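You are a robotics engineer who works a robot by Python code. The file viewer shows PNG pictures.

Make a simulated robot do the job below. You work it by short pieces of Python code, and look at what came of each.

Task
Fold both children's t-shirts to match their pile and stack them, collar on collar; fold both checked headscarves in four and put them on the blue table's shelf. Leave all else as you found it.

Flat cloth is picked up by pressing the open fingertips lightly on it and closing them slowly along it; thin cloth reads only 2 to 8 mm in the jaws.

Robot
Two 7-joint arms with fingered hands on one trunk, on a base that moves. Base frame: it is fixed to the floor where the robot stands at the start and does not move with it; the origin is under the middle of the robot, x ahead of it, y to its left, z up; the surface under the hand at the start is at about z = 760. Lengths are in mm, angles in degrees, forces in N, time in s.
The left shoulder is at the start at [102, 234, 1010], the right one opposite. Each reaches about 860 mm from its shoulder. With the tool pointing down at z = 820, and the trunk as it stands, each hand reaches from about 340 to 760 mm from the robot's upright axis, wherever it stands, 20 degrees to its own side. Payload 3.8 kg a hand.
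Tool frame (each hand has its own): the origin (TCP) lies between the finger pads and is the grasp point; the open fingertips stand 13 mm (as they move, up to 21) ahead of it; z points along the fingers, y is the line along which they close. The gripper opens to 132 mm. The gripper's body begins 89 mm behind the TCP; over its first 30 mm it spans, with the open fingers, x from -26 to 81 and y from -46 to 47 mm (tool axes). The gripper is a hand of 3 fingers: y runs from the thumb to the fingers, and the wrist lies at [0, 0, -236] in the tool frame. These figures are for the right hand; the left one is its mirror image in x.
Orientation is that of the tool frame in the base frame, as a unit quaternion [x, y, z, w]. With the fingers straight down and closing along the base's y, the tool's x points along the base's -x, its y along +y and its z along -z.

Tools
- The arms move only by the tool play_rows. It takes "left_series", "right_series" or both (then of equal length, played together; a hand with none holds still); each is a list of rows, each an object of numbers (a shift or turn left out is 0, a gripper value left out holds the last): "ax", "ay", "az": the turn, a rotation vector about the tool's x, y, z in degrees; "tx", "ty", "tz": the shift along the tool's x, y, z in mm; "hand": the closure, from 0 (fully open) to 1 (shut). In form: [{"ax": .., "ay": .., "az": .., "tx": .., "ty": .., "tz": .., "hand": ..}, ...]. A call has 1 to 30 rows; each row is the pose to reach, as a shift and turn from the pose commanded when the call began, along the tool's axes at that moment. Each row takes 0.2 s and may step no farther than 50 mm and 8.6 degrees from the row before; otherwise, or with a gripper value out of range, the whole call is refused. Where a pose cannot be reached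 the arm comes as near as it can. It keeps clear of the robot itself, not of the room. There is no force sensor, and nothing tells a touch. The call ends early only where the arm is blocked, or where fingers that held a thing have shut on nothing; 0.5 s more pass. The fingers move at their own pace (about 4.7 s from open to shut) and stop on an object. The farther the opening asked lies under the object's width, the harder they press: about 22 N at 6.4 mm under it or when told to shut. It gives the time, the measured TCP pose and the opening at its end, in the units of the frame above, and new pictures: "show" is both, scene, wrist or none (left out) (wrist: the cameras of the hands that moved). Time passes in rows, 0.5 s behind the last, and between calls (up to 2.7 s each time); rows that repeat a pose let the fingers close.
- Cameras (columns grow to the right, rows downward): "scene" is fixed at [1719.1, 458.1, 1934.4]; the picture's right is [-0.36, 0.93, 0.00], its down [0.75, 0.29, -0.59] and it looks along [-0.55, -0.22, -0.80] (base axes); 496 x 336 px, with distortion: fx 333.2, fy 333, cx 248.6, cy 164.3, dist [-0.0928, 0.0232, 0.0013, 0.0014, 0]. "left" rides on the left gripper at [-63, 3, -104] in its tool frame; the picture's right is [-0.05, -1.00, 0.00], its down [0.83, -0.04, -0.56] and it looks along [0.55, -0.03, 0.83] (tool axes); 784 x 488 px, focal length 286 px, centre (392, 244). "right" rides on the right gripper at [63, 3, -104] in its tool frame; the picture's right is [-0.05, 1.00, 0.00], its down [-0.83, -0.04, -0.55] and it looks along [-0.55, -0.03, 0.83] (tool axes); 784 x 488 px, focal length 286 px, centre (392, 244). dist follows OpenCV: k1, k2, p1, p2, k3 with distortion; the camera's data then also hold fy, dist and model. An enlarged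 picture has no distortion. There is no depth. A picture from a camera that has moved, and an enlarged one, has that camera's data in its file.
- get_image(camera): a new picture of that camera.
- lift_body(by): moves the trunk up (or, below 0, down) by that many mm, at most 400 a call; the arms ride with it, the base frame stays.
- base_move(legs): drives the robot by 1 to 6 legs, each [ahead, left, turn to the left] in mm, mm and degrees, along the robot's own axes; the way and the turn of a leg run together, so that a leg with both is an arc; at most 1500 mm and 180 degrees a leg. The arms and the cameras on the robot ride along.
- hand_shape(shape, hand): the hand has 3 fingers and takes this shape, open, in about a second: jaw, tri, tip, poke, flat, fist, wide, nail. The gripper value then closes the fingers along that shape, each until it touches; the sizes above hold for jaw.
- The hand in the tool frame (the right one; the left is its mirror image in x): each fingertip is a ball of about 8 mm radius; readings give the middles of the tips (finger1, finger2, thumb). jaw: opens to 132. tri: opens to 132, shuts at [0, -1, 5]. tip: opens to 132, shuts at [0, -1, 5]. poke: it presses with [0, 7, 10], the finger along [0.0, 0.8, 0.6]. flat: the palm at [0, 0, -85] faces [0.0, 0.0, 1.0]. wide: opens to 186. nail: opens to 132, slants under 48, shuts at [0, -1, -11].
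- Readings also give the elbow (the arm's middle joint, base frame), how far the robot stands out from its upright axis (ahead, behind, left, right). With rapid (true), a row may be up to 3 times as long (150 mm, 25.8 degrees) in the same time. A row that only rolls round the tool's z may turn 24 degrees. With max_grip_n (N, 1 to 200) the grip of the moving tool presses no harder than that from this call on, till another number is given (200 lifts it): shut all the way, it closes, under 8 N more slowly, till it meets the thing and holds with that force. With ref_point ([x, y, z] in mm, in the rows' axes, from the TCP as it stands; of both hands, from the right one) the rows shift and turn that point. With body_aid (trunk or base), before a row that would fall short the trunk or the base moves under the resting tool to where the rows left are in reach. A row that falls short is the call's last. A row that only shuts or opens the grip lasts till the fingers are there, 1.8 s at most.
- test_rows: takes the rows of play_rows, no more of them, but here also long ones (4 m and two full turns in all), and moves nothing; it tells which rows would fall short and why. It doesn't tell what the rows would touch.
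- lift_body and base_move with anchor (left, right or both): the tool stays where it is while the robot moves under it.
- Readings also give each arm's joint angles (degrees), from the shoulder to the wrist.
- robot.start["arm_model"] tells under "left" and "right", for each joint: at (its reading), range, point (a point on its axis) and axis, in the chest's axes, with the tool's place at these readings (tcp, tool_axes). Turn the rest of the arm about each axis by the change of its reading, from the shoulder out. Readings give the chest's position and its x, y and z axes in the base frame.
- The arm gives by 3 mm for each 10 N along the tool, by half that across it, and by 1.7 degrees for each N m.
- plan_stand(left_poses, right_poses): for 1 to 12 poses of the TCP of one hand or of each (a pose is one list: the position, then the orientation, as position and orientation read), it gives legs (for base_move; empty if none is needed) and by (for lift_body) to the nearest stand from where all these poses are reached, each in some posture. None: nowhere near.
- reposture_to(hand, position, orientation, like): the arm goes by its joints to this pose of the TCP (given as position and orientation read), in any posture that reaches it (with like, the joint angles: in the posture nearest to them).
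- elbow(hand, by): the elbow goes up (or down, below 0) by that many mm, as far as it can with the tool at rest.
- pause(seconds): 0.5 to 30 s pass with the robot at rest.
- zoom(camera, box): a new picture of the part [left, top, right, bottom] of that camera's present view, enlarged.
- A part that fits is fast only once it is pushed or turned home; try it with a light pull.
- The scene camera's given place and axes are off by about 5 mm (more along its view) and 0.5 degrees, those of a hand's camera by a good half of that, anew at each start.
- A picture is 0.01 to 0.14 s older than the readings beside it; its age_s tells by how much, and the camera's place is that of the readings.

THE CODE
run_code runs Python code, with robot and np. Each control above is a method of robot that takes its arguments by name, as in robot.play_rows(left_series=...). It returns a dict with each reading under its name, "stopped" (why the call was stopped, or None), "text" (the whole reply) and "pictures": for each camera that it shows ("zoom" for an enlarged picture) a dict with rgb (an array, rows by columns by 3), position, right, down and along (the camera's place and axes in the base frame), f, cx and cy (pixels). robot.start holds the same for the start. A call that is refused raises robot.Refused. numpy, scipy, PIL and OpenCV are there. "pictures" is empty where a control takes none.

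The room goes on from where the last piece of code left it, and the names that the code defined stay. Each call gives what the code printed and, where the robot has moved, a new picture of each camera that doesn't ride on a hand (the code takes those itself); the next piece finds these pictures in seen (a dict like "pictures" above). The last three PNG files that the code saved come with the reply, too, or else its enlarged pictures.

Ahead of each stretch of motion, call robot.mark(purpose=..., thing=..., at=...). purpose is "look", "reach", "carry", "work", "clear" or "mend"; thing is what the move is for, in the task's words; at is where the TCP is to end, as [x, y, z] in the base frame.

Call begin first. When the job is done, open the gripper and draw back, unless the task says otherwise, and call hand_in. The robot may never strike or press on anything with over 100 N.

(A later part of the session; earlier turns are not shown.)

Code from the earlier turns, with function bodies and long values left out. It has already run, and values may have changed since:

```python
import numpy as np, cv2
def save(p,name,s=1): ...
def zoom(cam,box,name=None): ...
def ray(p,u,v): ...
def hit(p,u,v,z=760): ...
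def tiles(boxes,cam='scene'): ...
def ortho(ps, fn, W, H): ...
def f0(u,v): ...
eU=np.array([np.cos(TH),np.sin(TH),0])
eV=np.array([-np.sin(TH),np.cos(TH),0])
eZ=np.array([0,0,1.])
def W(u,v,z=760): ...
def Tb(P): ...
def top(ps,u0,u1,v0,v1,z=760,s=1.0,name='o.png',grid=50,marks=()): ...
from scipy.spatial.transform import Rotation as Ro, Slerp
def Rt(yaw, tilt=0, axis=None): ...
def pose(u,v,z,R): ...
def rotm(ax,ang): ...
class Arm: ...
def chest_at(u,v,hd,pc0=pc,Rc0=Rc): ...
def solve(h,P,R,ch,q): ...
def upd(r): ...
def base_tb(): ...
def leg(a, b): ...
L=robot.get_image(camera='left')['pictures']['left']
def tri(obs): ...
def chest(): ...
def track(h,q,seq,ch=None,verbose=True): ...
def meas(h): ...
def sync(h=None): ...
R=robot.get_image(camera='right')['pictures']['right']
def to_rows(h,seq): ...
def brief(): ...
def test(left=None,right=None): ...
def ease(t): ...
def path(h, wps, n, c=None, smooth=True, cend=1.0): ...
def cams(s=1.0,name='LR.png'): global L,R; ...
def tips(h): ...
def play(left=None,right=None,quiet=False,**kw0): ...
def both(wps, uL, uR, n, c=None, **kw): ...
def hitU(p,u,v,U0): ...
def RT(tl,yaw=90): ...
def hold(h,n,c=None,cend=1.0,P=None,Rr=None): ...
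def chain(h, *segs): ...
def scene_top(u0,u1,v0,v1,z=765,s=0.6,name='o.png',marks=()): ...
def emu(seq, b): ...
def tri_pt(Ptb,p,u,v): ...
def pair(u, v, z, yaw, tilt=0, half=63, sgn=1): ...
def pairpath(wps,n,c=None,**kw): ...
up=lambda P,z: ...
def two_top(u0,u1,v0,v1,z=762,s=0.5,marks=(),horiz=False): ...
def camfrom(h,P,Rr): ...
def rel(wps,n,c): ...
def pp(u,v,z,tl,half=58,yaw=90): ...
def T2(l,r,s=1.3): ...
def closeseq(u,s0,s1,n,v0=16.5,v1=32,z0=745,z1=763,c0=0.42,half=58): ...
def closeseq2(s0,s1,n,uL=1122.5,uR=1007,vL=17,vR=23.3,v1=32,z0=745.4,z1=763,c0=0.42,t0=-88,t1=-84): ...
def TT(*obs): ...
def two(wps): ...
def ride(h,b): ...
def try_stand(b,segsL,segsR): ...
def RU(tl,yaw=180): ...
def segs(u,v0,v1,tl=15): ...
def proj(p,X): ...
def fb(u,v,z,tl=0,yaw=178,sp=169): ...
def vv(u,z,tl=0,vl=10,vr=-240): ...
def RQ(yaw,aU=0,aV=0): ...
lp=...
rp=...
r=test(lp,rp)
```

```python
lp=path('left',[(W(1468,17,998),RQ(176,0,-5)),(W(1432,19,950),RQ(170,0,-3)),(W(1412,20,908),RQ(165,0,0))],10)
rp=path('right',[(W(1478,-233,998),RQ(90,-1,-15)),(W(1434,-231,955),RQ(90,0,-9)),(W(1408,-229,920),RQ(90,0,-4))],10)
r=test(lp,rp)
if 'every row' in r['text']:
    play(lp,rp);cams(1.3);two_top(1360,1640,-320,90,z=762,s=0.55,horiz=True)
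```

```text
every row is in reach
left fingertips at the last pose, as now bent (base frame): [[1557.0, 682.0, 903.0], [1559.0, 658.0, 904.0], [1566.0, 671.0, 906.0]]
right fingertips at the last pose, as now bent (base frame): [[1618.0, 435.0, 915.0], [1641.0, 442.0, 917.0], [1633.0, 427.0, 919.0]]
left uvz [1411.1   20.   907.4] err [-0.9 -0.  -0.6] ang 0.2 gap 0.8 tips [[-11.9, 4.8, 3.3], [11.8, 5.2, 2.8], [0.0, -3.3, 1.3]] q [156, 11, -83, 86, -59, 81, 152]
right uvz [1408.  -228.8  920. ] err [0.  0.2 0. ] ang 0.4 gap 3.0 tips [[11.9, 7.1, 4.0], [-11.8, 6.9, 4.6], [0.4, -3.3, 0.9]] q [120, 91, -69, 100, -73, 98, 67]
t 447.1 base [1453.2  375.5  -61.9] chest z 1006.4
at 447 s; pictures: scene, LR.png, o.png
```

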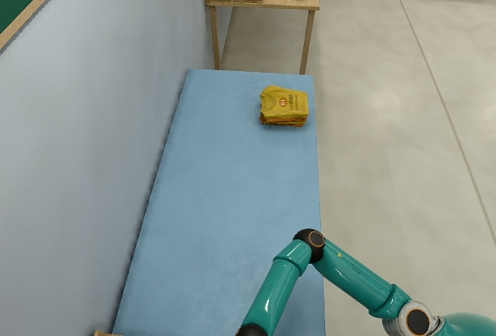

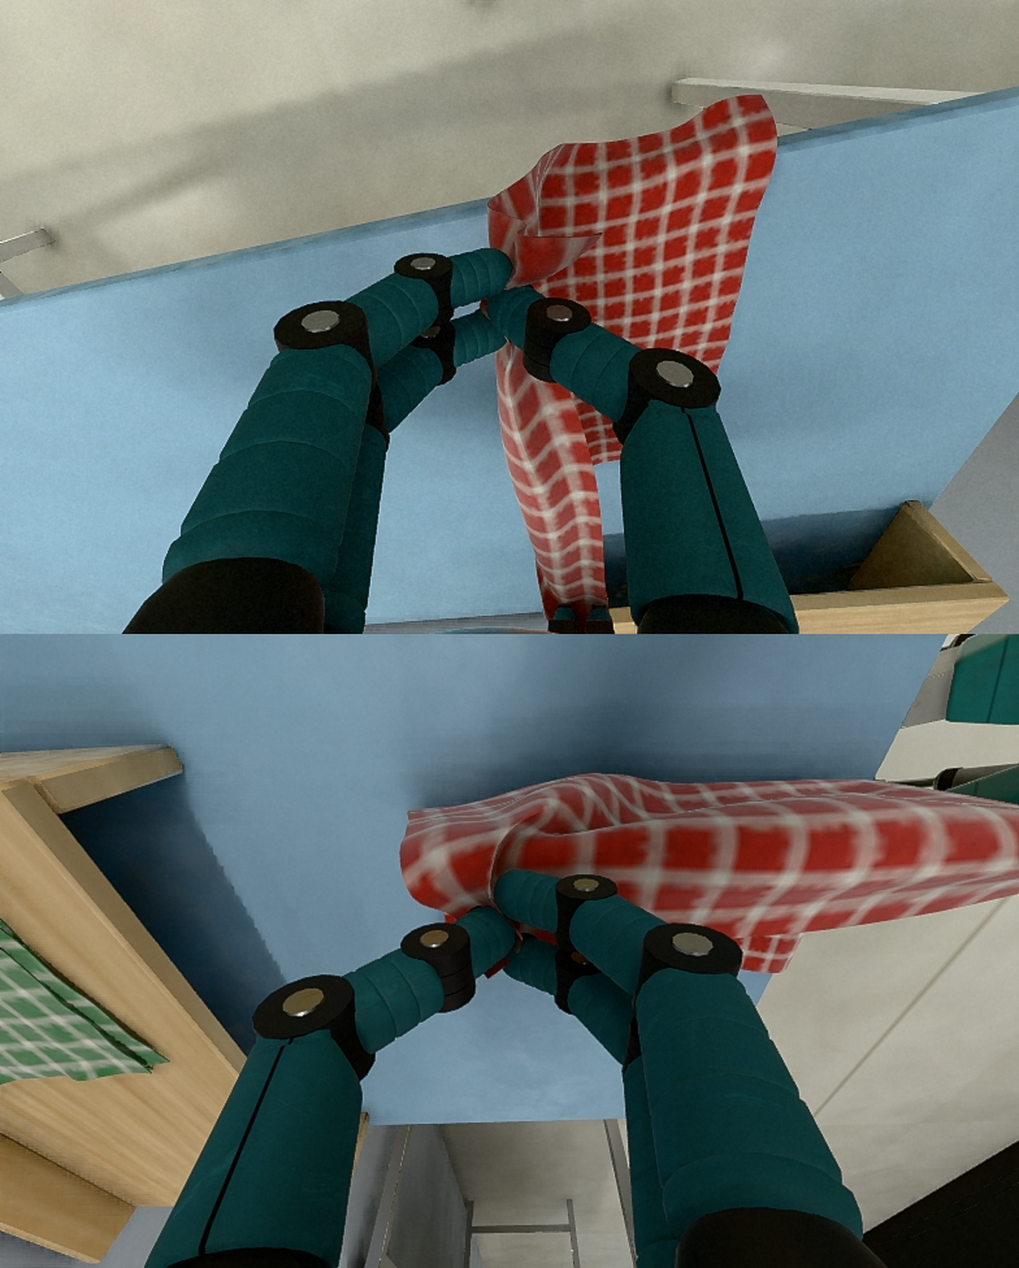

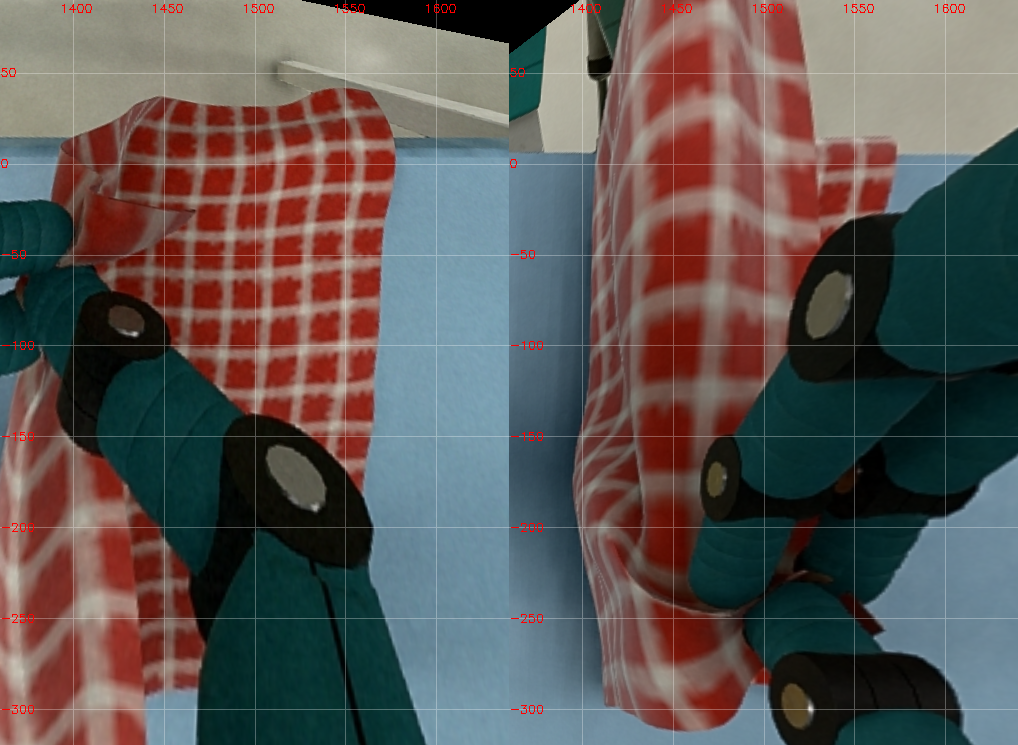

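```python
lp=path('left',[(W(1438,18,858),RQ(158)),(W(1482,15,815),RQ(150)),(W(1521,13,788),RQ(144))],13)
rp=path('right',[(W(1434,-232,866),RQ(89,0,-1)),(W(1483,-235,818),RQ(87)),(W(1525,-237,788),RQ(86))],13)
r=test(lp,rp)
if 'every row' in r['text']:
    play(lp,rp);cams(1.3);two_top(1360,1640,-320,90,z=764,s=0.55,horiz=True)
```

```text
every row is in reach
left fingertips at the last pose, as now bent (base frame): [[1669.0, 708.0, 785.0], [1661.0, 686.0, 785.0], [1673.0, 694.0, 787.0]]
right fingertips at the last pose, as now bent (base frame): [[1733.0, 461.0, 784.0], [1756.0, 467.0, 784.0], [1747.0, 453.0, 787.0]]
left uvz [1520.8   13.4  787.9] err [-0.2  0.4 -0.1] ang 0.4 gap 0.4 tips [[-11.9, 4.8, 3.3], [12.3, 5.7, 3.7], [0.0, -3.3, 1.3]] q [142, 24, -94, 104, -74, 70, 132]
right uvz [1524.5 -236.7  788.1] err [-0.5  0.3  0.1] ang 0.1 gap 3.0 tips [[11.9, 7.1, 4.0], [-11.8, 6.9, 4.6], [0.4, -3.3, 0.9]] q [114, 69, -77, 92, -84, 87, 81]
t 450.5 base [1453.2  375.5  -61.9] chest z 1006.8
at 451 s; pictures: scene, LR.png, o.png
```

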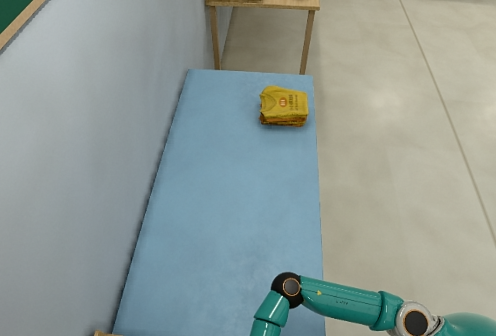

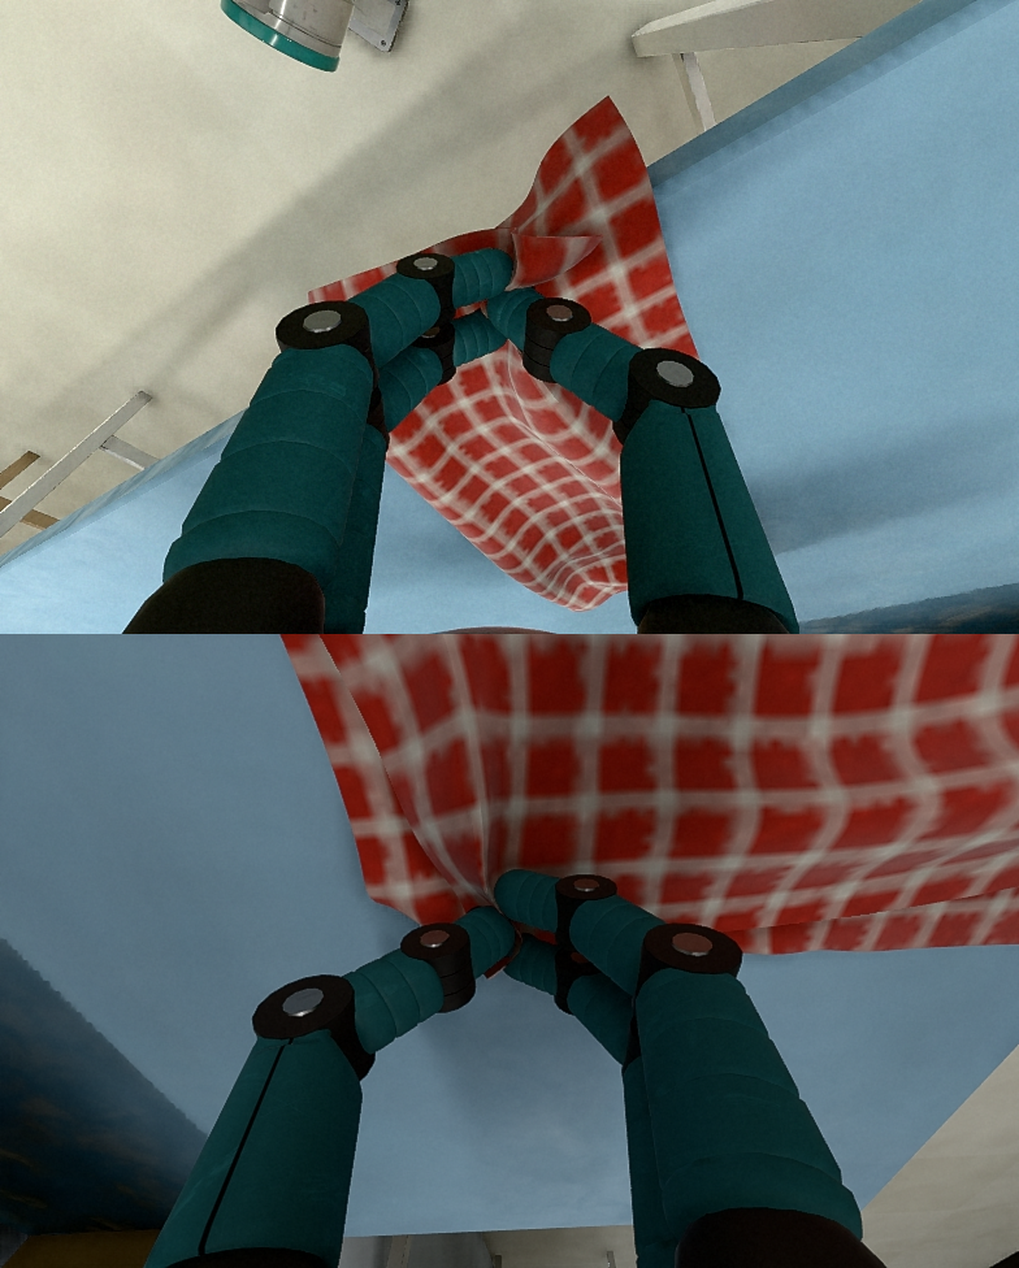

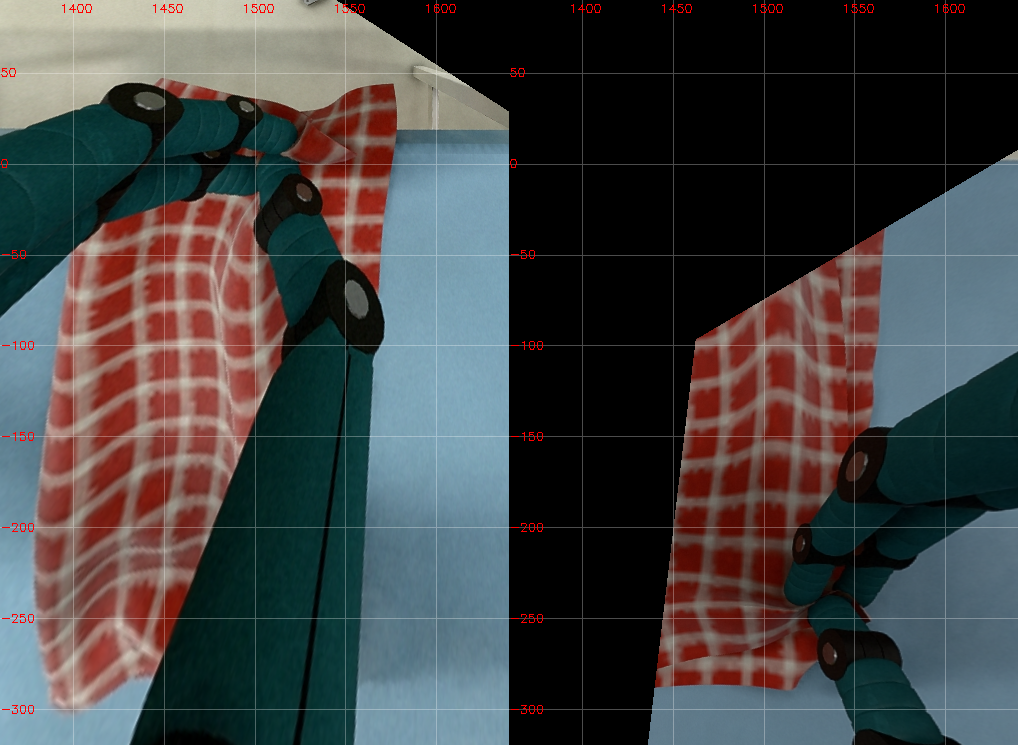

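```python
robot.mark(purpose='clear',thing='red checked headscarf',at=W(1560,20,860).tolist())
lp=chain('left',([(W(1537,15,781),RQ(144))],4,None),([(W(1540,16,781),RQ(144))],8,0.68,dict(smooth=False)),([(W(1546,20,810),RQ(144)),(W(1560,25,865),RQ(138))],8,0.6))
rp=chain('right',([(W(1537,-239,779.5),RQ(86))],4,None),([(W(1538,-250,779.5),RQ(86))],8,0.68,dict(smooth=False)),([(W(1542,-255,810),RQ(86)),(W(1560,-250,865),RQ(88))],8,0.6))
r=test(lp,rp)
if 'every row' in r['text']:
    play(lp,rp);cams(1.3);two_top(1360,1640,-320,90,z=764,s=0.55,horiz=True)
```

```text
every row is in reach
left fingertips at the last pose, as now bent (base frame): [[1704.0, 731.0, 862.0], [1694.0, 709.0, 861.0], [1706.0, 717.0, 864.0]]
right fingertips at the last pose, as now bent (base frame): [[1770.0, 459.0, 861.0], [1793.0, 465.0, 861.0], [1784.0, 451.0, 864.0]]
left uvz [1559.7   25.6  864.4] err [-0.3  0.6 -0.6] ang 0.2 gap 51.7 tips [[-11.8, 33.6, 4.3], [12.2, 34.7, 5.1], [-0.3, -34.7, 3.8]] q [147, 34, -88, 109, -67, 77, 122]
right uvz [1560.1 -250.2  864.8] err [ 0.1 -0.2 -0.2] ang 0.3 gap 51.7 tips [[11.5, 34.0, 5.6], [-11.8, 33.8, 5.0], [0.3, -34.6, 4.0]] q [123, 63, -76, 81, -80, 95, 76]
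t 455.4 base [1453.2  375.5  -61.9] chest z 1006.5
at 455 s; pictures: scene, LR.png, o.png
```

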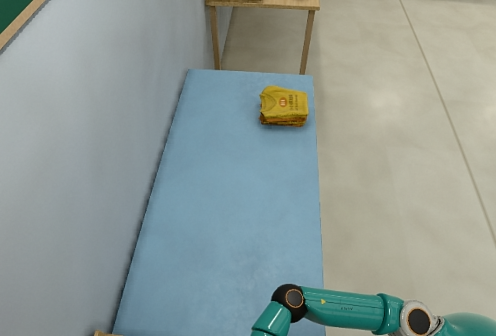

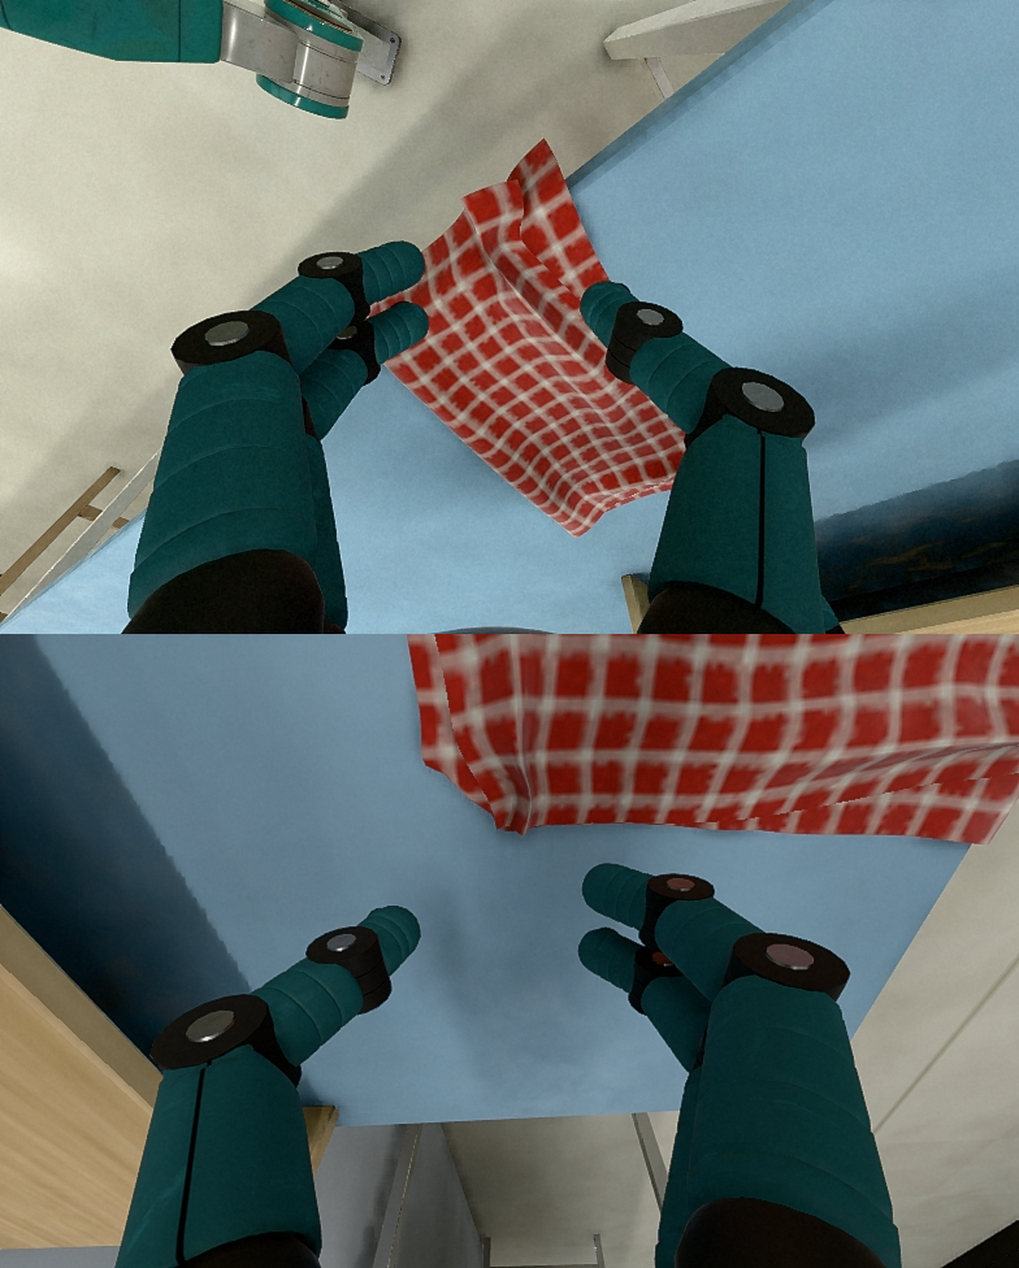

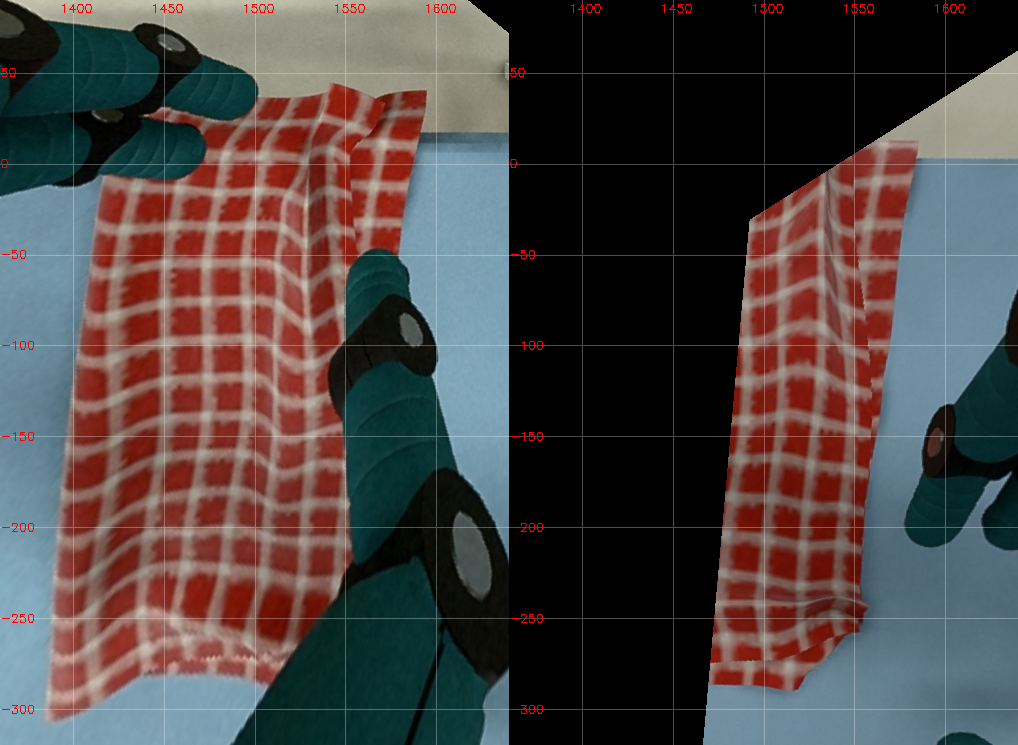

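```python
za=zoom('left',[320,95,480,260],'za.png');zb=zoom('right',[300,60,450,170],'zb.png')
```

```text
at 455 s; pictures: za.png, zb.png
```

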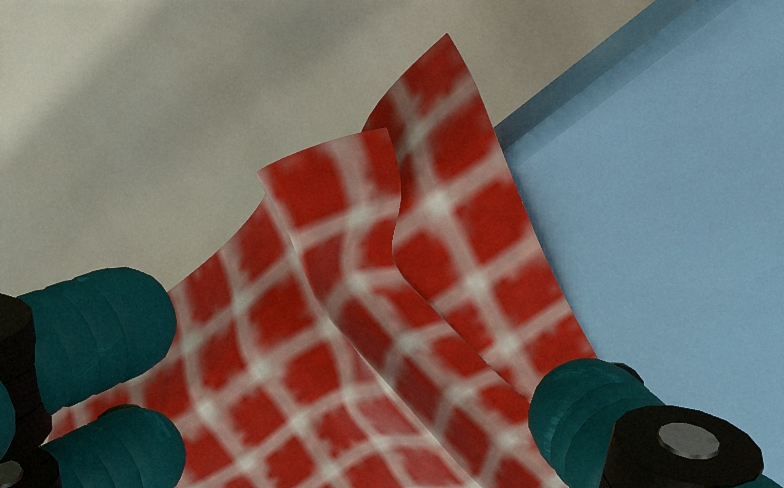

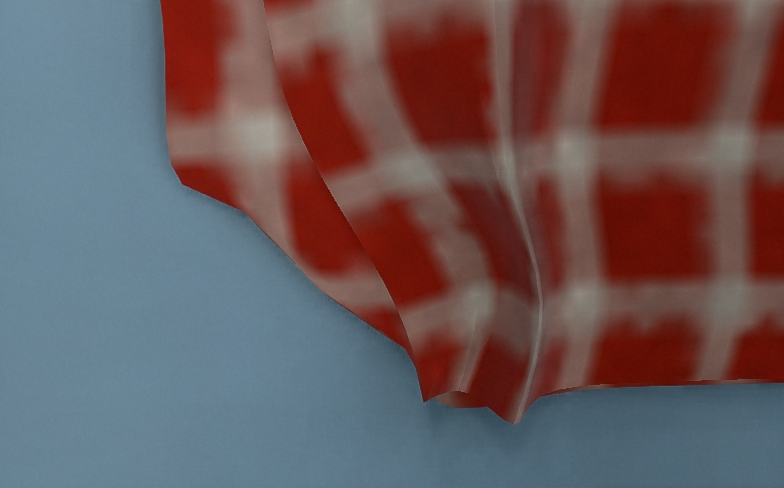

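```python
robot.mark(purpose='reach',thing='red checked headscarf (overhanging end)',at=W(1568,30,760).tolist())
r=upd(robot.base_move(legs=[leg(base_tb(),(1510,650,-90))]));sync()
print(r['stopped'],{k:v for k,v in r.items() if k not in robot.start and 'allow' not in k})
brief()
w=[(W(1545,190,845),Rt(100,-28,(1,0))),(W(1566,115,790),RT(-62)),(W(1568,78,747),RT(-86))]
w2=[(W(1400,85,845),Rt(80,-28,(1,0))),(W(1446,90,790),RT(-62)),(W(1452,78,747),RT(-86))]
lp=path('left',w,15,c=0.42);rp=path('right',w2,15,c=0.42)
r=test(lp,rp)
```

```text
None {}
left uvz [1439.1  291.8  864.5] err [0. 0. 0.] ang 0.0 gap 51.7 tips [[-11.8, 33.6, 4.3], [12.2, 34.7, 5.1], [-0.3, -34.7, 3.8]] q [146, 34, -88, 109, -67, 77, 122]
right uvz [1308.1   49.6  864.5] err [0. 0. 0.] ang 0.0 gap 51.7 tips [[11.5, 34.0, 5.6], [-11.8, 33.8, 5.0], [0.3, -34.6, 4.0]] q [123, 63, -76, 81, -80, 95, 76]
t 457.8 base [1510.3  649.5  -90.5] chest z 1006.5
every row is in reach
left fingertips at the last pose, as now bent (base frame): [[1708.0, 772.0, 713.0], [1685.0, 765.0, 713.0], [1698.0, 765.0, 782.0]]
right fingertips at the last pose, as now bent (base frame): [[1575.0, 732.0, 713.0], [1598.0, 739.0, 713.0], [1588.0, 732.0, 782.0]]
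at 458 s; pictures: scene
```

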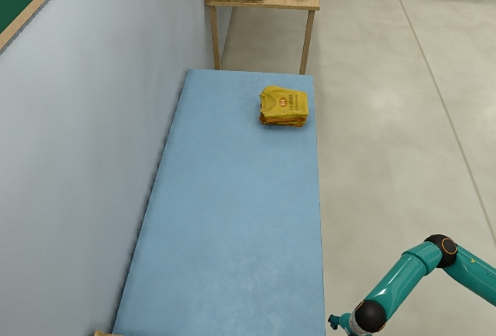

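```python
play(lp,rp);cams(1.3)
```

```text
left uvz [1567.6   77.7  747.8] err [-0.4 -0.3  0.8] ang 0.4 gap 76.4 tips [[-11.6, 45.9, 5.4], [11.3, 45.7, 4.9], [-0.3, -47.3, 4.0]] q [132, 17, -142, 114, -164, 107, 162]
right uvz [1452.2   78.1  747.5] err [0.2 0.1 0.5] ang 0.4 gap 76.0 tips [[11.9, 45.9, 4.6], [-12.6, 46.1, 5.9], [-0.2, -46.4, 3.7]] q [132, 17, -143, 114, -164, 107, 163]
t 461.4 base [1510.4  649.7  -90.5] chest z 1006.0
at 461 s; pictures: scene, LR.png
```

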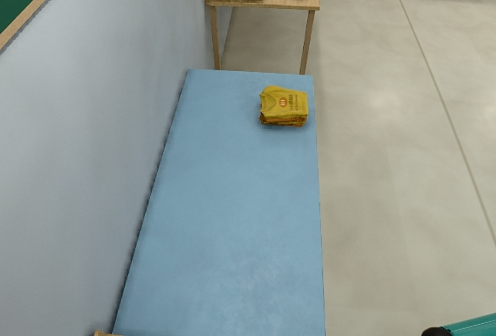

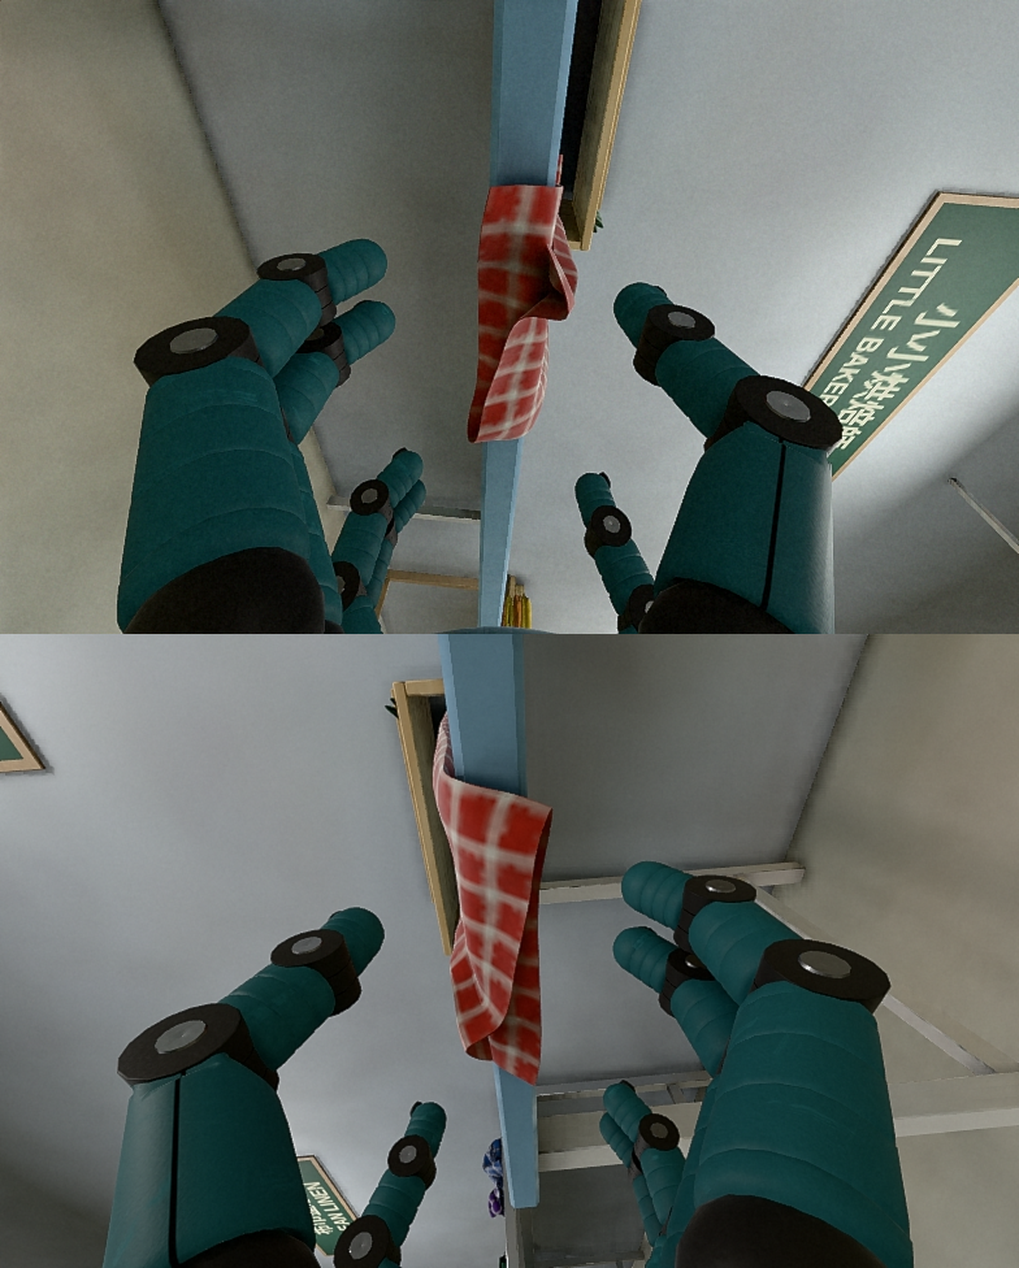

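```python
print('lower corner',T2((490,186),(536,1085)))
print('upper corner',T2((547,250),(492,1061)))
print('ridge end',T2((567,318),(467,1052)))
print('fold end',T2((473,442),(552,808)))
zl=zoom('left',[330,110,490,360],'zl.png');zr=zoom('right',[300,90,460,360],'zr.png')
```

```text
lower corner (array([1591.7,   32.5,  735.1]), [0.9, 0.9])
upper corner (array([1566.4,   31.7,  760.7]), [0.5, 0.5])
ridge end (array([1541.4,   45.5,  772.1]), [0.3, 0.3])
fold end (array([1425.1,   25.8,  726.2]), [1.9, 1.9])
at 461 s; pictures: zl.png, zr.png
```

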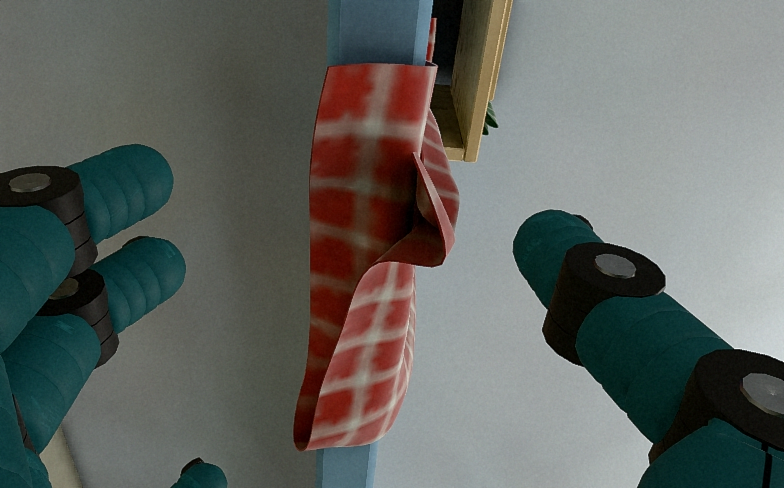

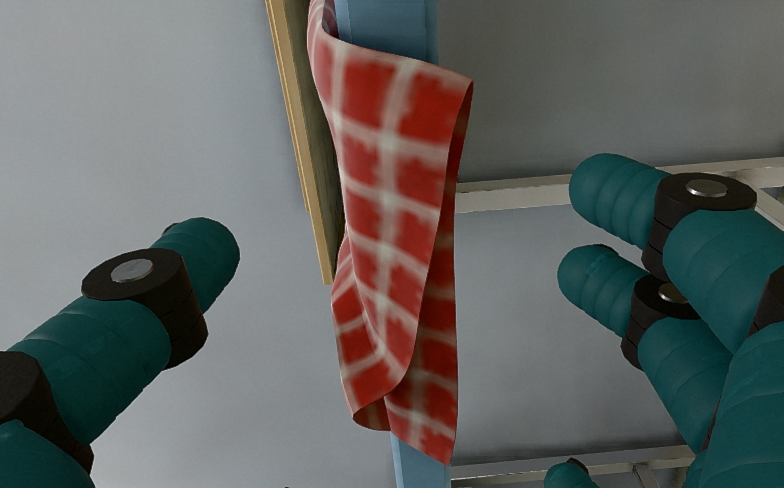

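```python
def RZ(toe,tl): return Ro.from_rotvec(np.radians(toe)*eZ).as_matrix()@RT(tl)
print(RZ(-2,-86)[:,2]@eU)
uL,uR=1552,1443
lp=path('left',[(W(uL,20,750),RZ(-2,-86))],7,c=0.42);rp=path('right',[(W(uR,19,748),RZ(2,-86))],7,c=0.42)
for s in np.linspace(0,1,16)[1:]:
    c=0.42+0.58*s
    lp.append((W(uL,20+5*s**1.5,750+14*s),RZ(-2,-86+2*s*s),c));rp.append((W(uR,19+6*s**1.3,748+16*s),RZ(2,-86+2*s*s),c))
lp+=[lp[-1]]*2;rp+=[rp[-1]]*2
r=test(lp,rp)
```

```text
-0.034814483282576324
right hand would fall short: row 5, 6, 7, 8, 9, 10, 11, 12, 13, 14, 15, 16, 17, 18, 19, 20, 21, 22, 23, 24 (row 5: joint 3, 5 at its end (1 is at the shoulder); short by 11.0 mm and 1.0 degrees; another posture of the arm reaches the last pose; with body_aid the robot looks for a place from which the rows are in reach)
left fingertips at the last pose, as now bent (base frame): [[1708.0, 719.0, 718.0], [1684.0, 713.0, 718.0], [1698.0, 707.0, 811.0]]
right fingertips at the last pose, as now bent (base frame): [[1581.0, 681.0, 718.0], [1604.0, 688.0, 718.0], [1595.0, 676.0, 811.0]]
at 461 s; pictures: scene
```

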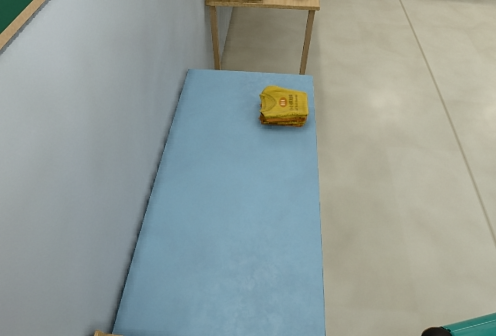

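```python
def gripseq(toeL,toeR,tlL,tlR):
    dL=46*np.cos(np.radians(tlL))-3.2;dR=46*np.cos(np.radians(tlR))-3.2
    lp=path('left',[(W(uL,20-dL,750),RZ(toeL,tlL))],7,c=0.42);rp=path('right',[(W(uR,19-dR,748),RZ(toeR,tlR))],7,c=0.42)
    for s in np.linspace(0,1,16)[1:]:
        c=0.42+0.58*s
        lp.append((W(uL,20-dL*(1-s)+5*s**1.5,750+14*s),RZ(toeL,tlL+2*s*s),c));rp.append((W(uR,19-dR*(1-s)+6*s**1.3,748+16*s),RZ(toeR,tlR+2*s*s),c))
    return lp+[lp[-1]]*2,rp+[rp[-1]]*2
for a in [(-2,0,-86,-86),(-2,0,-85,-83),(-2,1,-84,-82),(-2,2,-84,-80)]:
    lp,rp=gripseq(*a)
    r=robot.test_rows(left_series=to_rows('left',lp),right_series=to_rows('right',rp));print(a,r['text'].split('left fingertips')[0][:250])
```

```text
(-2, 0, -86, -86) every row is in reach

(-2, 0, -85, -83) every row is in reach

(-2, 1, -84, -82) every row is in reach

(-2, 2, -84, -80) right hand would fall short: row 7 (row 7: joint 3, 5 at its end (1 is at the shoulder); short by 7.0 mm and 1.0 degrees; another posture of the arm reaches the last pose; with body_aid the robot looks for a place from which the rows are in reach)
at 461 s; pictures: scene
```

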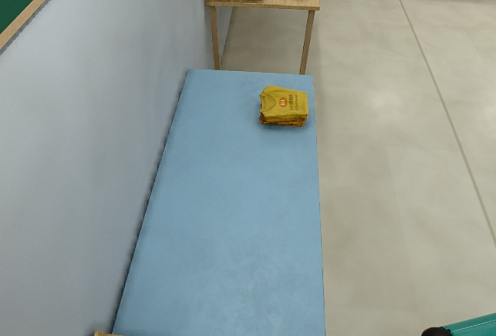

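```python
lp,rp=gripseq(-2,0,-85,-83)
play(lp,rp);cams(1.3)
```

```text
left uvz [1551.3   25.1  764.4] err [-0.7  0.1  0.4] ang 0.3 gap 8.0 tips [[-12.1, 8.3, 2.6], [12.1, 7.0, 3.2], [-0.3, -8.1, 2.7]] q [137, 19, -142, 108, -163, 93, 159]
right uvz [1443.1   25.4  764. ] err [0.1 0.4 0. ] ang 0.3 gap 10.6 tips [[11.7, 9.9, 3.9], [-12.2, 9.7, 4.0], [0.9, -7.1, 0.2]] q [138, 22, -144, 111, -164, 91, 161]
t 466.7 base [1510.4  649.7  -90.5] chest z 1006.7
at 467 s; pictures: scene, LR.png
```

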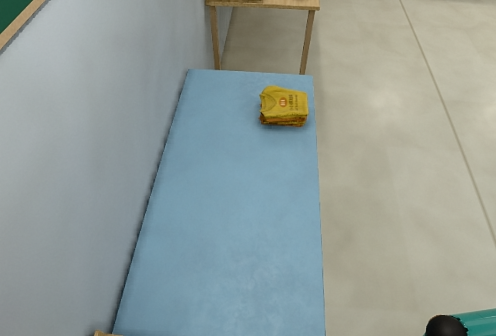

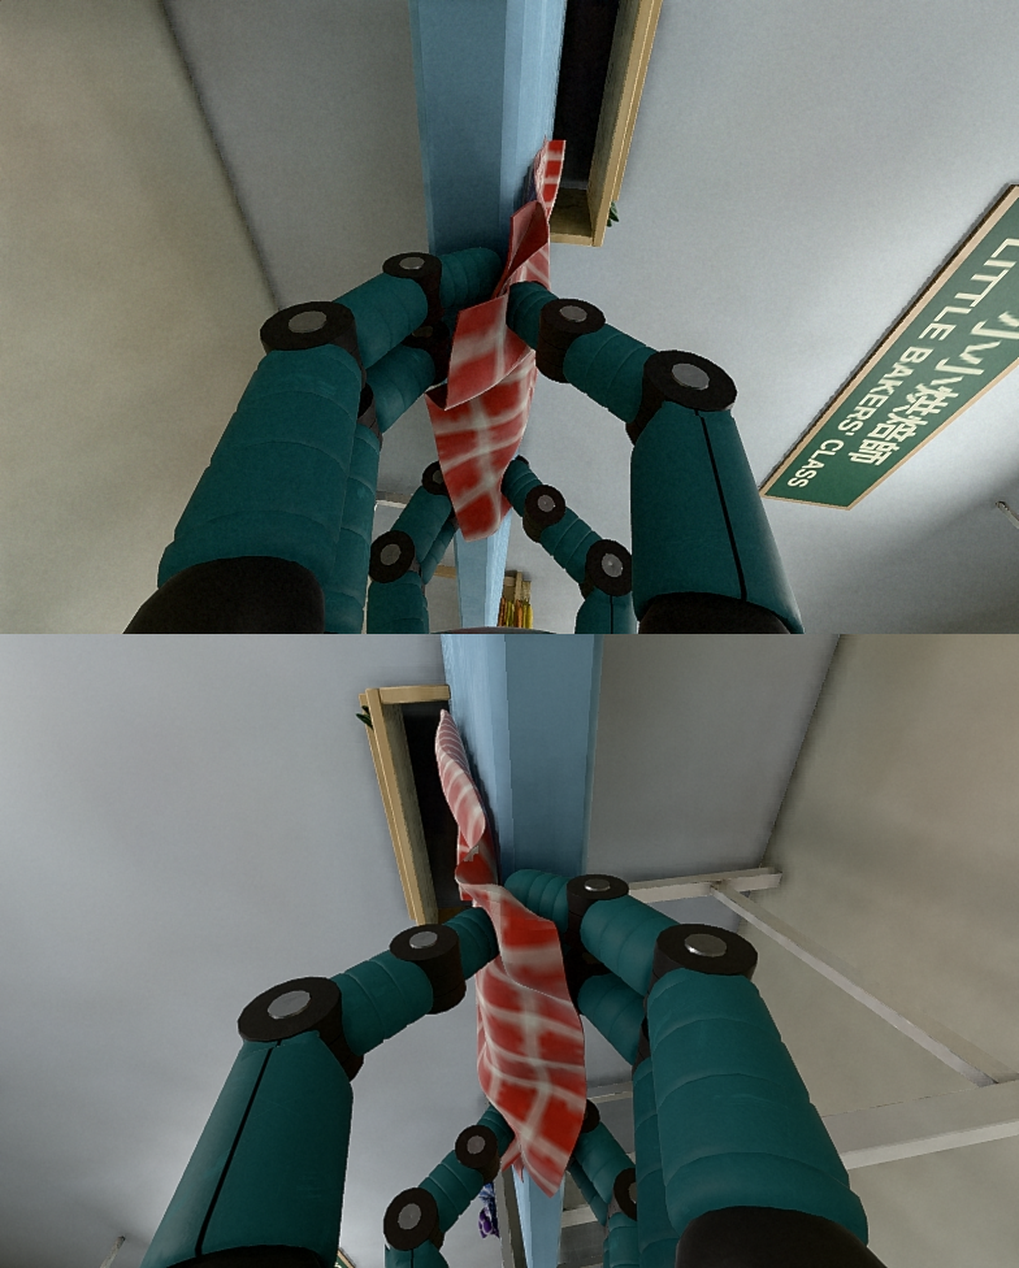

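```python
zl=zoom('left',[290,90,480,430],'zl.png');zr=zoom('right',[300,130,490,450],'zr.png')
print(T2((446,407),(553,1195)),T2((465,538),(556,925)),T2((541,203),(521,1180)))
```

```text
(array([1540.6,   62.7,  754.7]), [1.7, 1.7]) (array([1428.6,   46.1,  752.5]), [0.7, 0.7]) (array([1586.3,   33.7,  768.8]), [3.4, 3.4])
at 467 s; pictures: zl.png, zr.png
```

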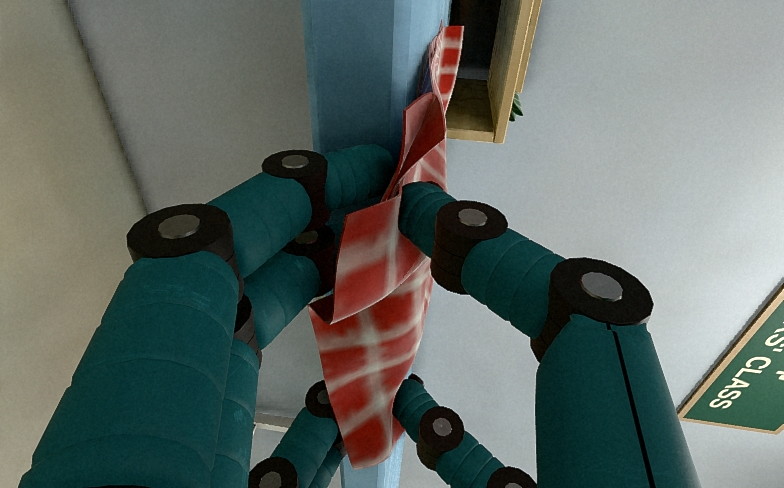

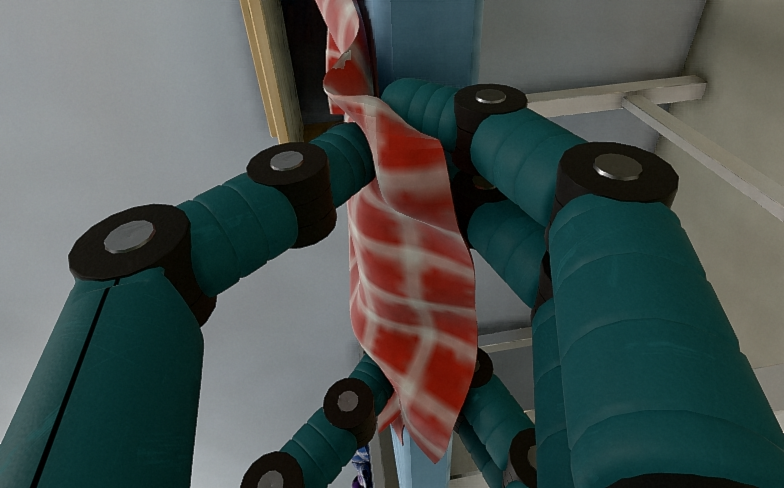

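```python
robot.mark(purpose='carry',thing='red checked headscarf',at=W(1552,-130,1045).tolist())
lp=path('left',[(W(1552,-10,850),RZ(-2,-72)),(W(1550,-85,960),RZ(-2,-58)),(W(1550,-130,1045),RZ(-2,-50))],16)
rp=path('right',[(W(1443,-10,850),RZ(0,-72)),(W(1441,-85,960),RZ(1,-58)),(W(1440.5,-130,1045),RZ(1,-50))],16)
r=test(lp,rp)
if 'every row' in r['text']:
    play(lp,rp);cams(1.3)
```

```text
every row is in reach
left fingertips at the last pose, as now bent (base frame): [[1750.0, 573.0, 1037.0], [1727.0, 566.0, 1038.0], [1740.0, 561.0, 1050.0]]
right fingertips at the last pose, as now bent (base frame): [[1622.0, 536.0, 1035.0], [1645.0, 543.0, 1035.0], [1636.0, 531.0, 1050.0]]
left uvz [1549.8 -129.1 1045.2] err [-0.2  0.9  0.2] ang 0.4 gap 7.2 tips [[-11.3, 8.4, 3.3], [12.1, 7.0, 3.2], [0.3, -6.8, 1.5]] q [153, 40, -108, 62, -93, 56, 58]
right uvz [1441.2 -129.5 1045.7] err [0.7 0.5 0.7] ang 0.3 gap 10.3 tips [[11.7, 9.9, 3.9], [-12.2, 9.7, 4.0], [0.1, -6.1, 0.6]] q [152, 44, -106, 65, -95, 57, 57]
t 470.4 base [1510.4  649.7  -90.5] chest z 1006.5
at 471 s; pictures: scene, LR.png
```

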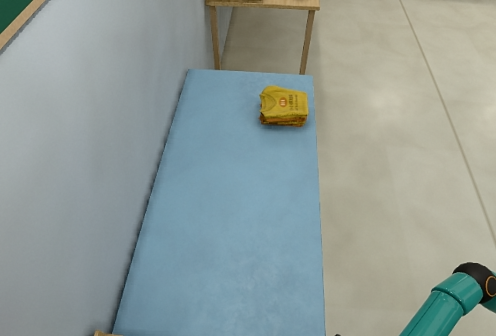

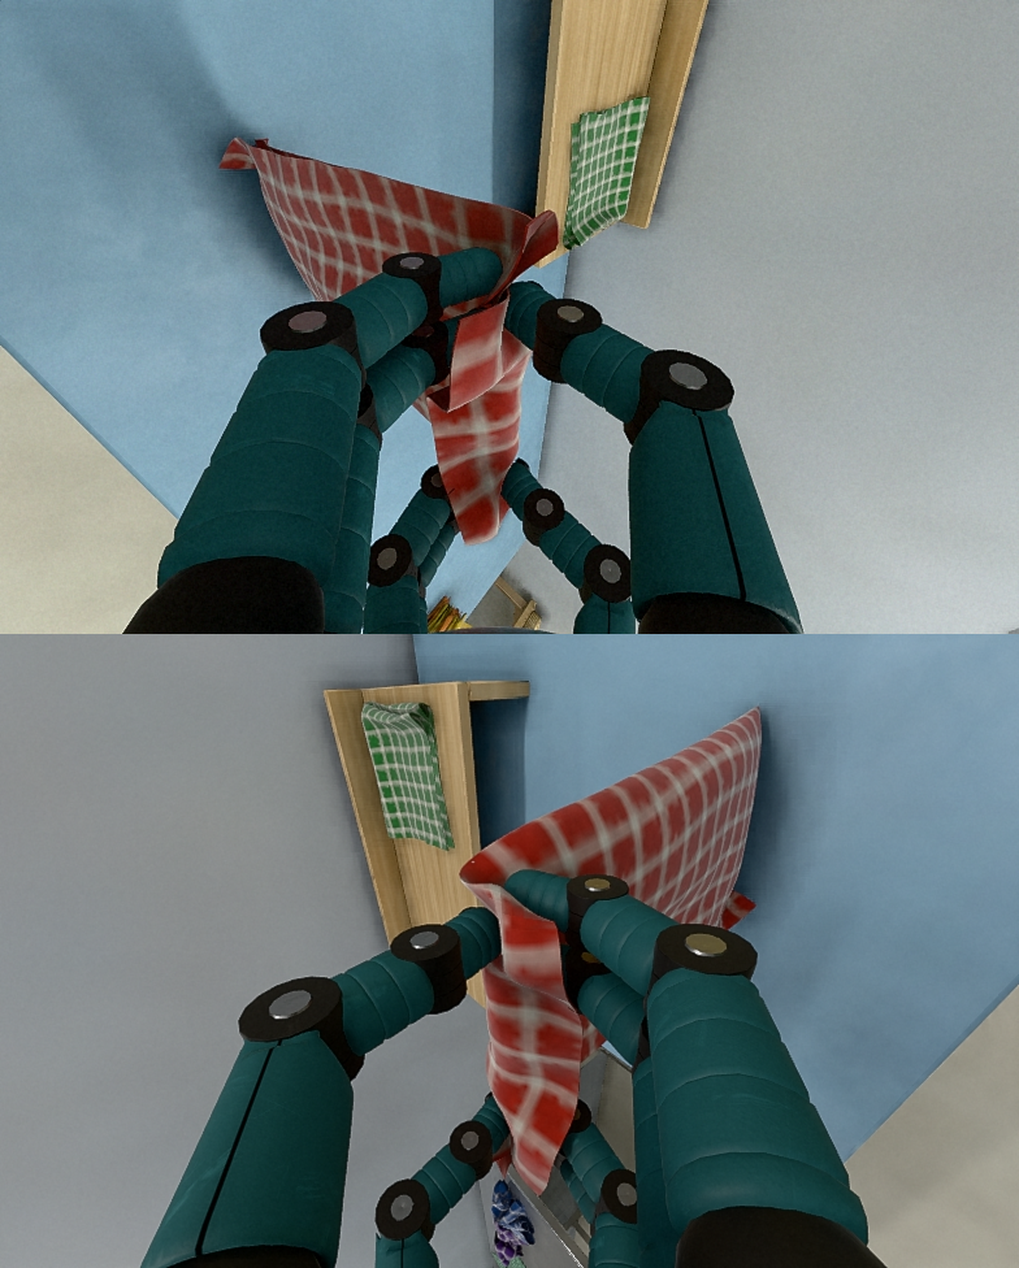

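```python
zl=zoom('left',[150,80,450,267],'zl.png');zr=zoom('right',[340,40,620,260],'zr.png')
print('tuck tip',T2((219,168),(756,905)),T2((236,138),(735,925)))
for z in (762,780,800): print(z,'fold bottom',Tb(hit(R,759/1.3,(707-634.4)/1.3,z)),'upper corner',Tb(hit(L,266/1.3,139/1.3,z)))
```

```text
tuck tip (array([1537.8, -137.8,  756.3]), [1.7, 1.7]) (array([1558.2, -149.3,  766.2]), [1.9, 1.9])
762 fold bottom [1390.5 -182.2  762. ] upper corner [1554.5 -172.6  762. ]
780 fold bottom [1389.7 -175.3  780. ] upper corner [1557.6 -166.2  780. ]
800 fold bottom [1388.9 -167.6  800. ] upper corner [1561.2 -159.1  800. ]
at 471 s; pictures: zl.png, zr.png
```

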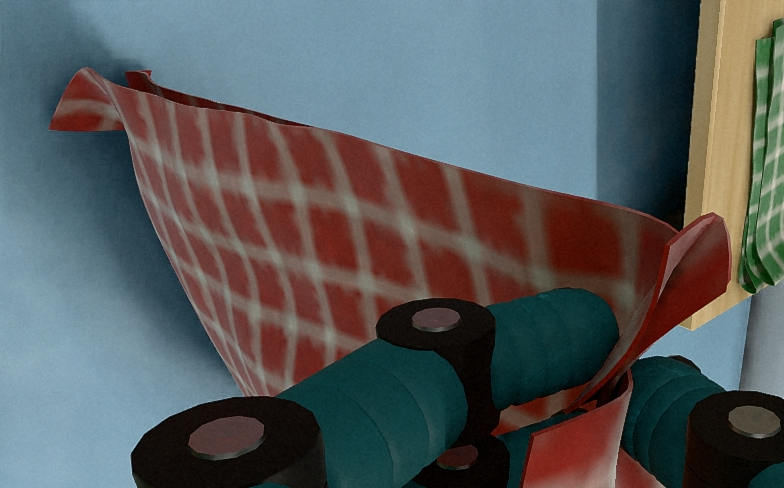

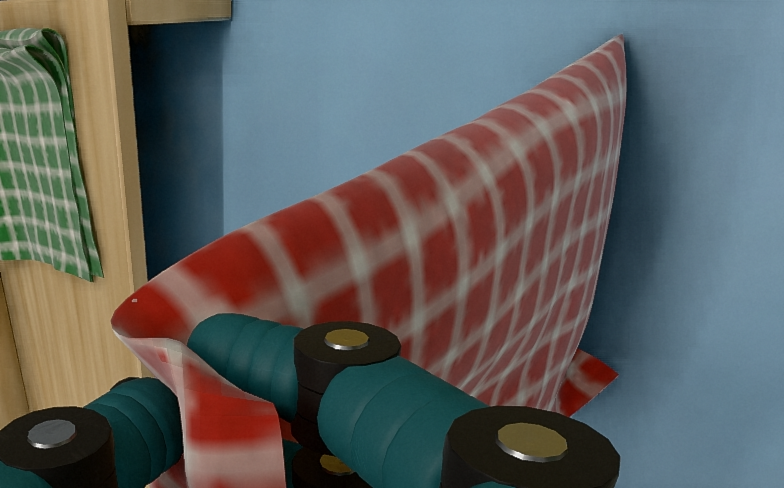

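```python
Rr=Ro.from_rotvec(np.radians(28)*eZ).as_matrix()@RT(-30);P=W(1667.3,-183.2,965.1)
P0,R0=meas('right');M=Rr@R0.T
pc=dict(position=P+M@(R['position']-P0),right=M@R['right'],down=M@R['down'],along=M@R['along'],f=R['f'],cx=R['cx'],cy=R['cy'])
f=lambda u,v:(u/1.3,(v-634.4)/1.3)
foot=Tb(hit(pc,*f(600,1010),0));foot2=Tb(hit(pc,*f(455,900),0));print(foot,foot2)
for z in (700,760,800,850,900): print(z,Tb(hit(pc,*f(495,1213),z)),Tb(hit(pc,*f(503,1237),z)))
```

```text
[2584.2   55.2    0. ] [2585.9 -660.1    0. ]
700 [2810.5  115.9  700. ] [2933.6  199.5  700. ]
760 [2601.7   68.2  760. ] [2703.8  137.4  760. ]
800 [2462.5   36.3  800. ] [2550.6   96.1  800. ]
850 [2288.5   -3.5  850. ] [2359.1   44.4  850. ]
900 [2114.4  -43.3  900. ] [2167.6   -7.3  900. ]
at 471 s; pictures: none, as the robot has not moved
```

```python
lp=chain('left',([(W(1550,-105,1056),RZ(-2,-48)),(W(1550,-40,1060),RZ(-2,-44))],10,None,dict(smooth=False)),([(W(1556,20,1090),RZ(-2,-38)),(W(1564.5,72,1152),RZ(-2,-32))],9,None))
rp=chain('right',([(W(1440.5,-105,1056),RZ(1,-48)),(W(1440.5,-40,1060),RZ(1,-44))],10,None,dict(smooth=False)),([(W(1446.5,20,1090),RZ(2,-38)),(W(1455,72,1152),RZ(2,-32))],9,None))
r=test(lp,rp)
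if 'every row' in r['text']:
    play(lp,rp);cams(1.3);zl=zoom('left',[200,60,470,300],'zl.png')
```

```text
every row is in reach
left fingertips at the last pose, as now bent (base frame): [[1705.0, 773.0, 1145.0], [1682.0, 766.0, 1146.0], [1696.0, 759.0, 1155.0]]
right fingertips at the last pose, as now bent (base frame): [[1577.0, 736.0, 1144.0], [1600.0, 744.0, 1144.0], [1592.0, 729.0, 1156.0]]
left uvz [1563.9   72.6 1152.1] err [-0.6  0.6  0.1] ang 0.3 gap 7.2 tips [[-12.1, 7.5, 4.6], [12.1, 7.0, 3.2], [0.3, -6.8, 1.5]] q [158, 51, -78, 80, -84, 98, 61]
right uvz [1455.8   73.2 1151.7] err [ 0.8  1.2 -0.3] ang 0.3 gap 9.9 tips [[11.7, 9.9, 3.9], [-12.2, 9.7, 4.0], [0.1, -6.1, 0.6]] q [159, 52, -80, 80, -83, 97, 60]
t 475.2 base [1510.4  649.7  -90.5] chest z 1006.3
at 476 s; pictures: scene, LR.png, zl.png
```

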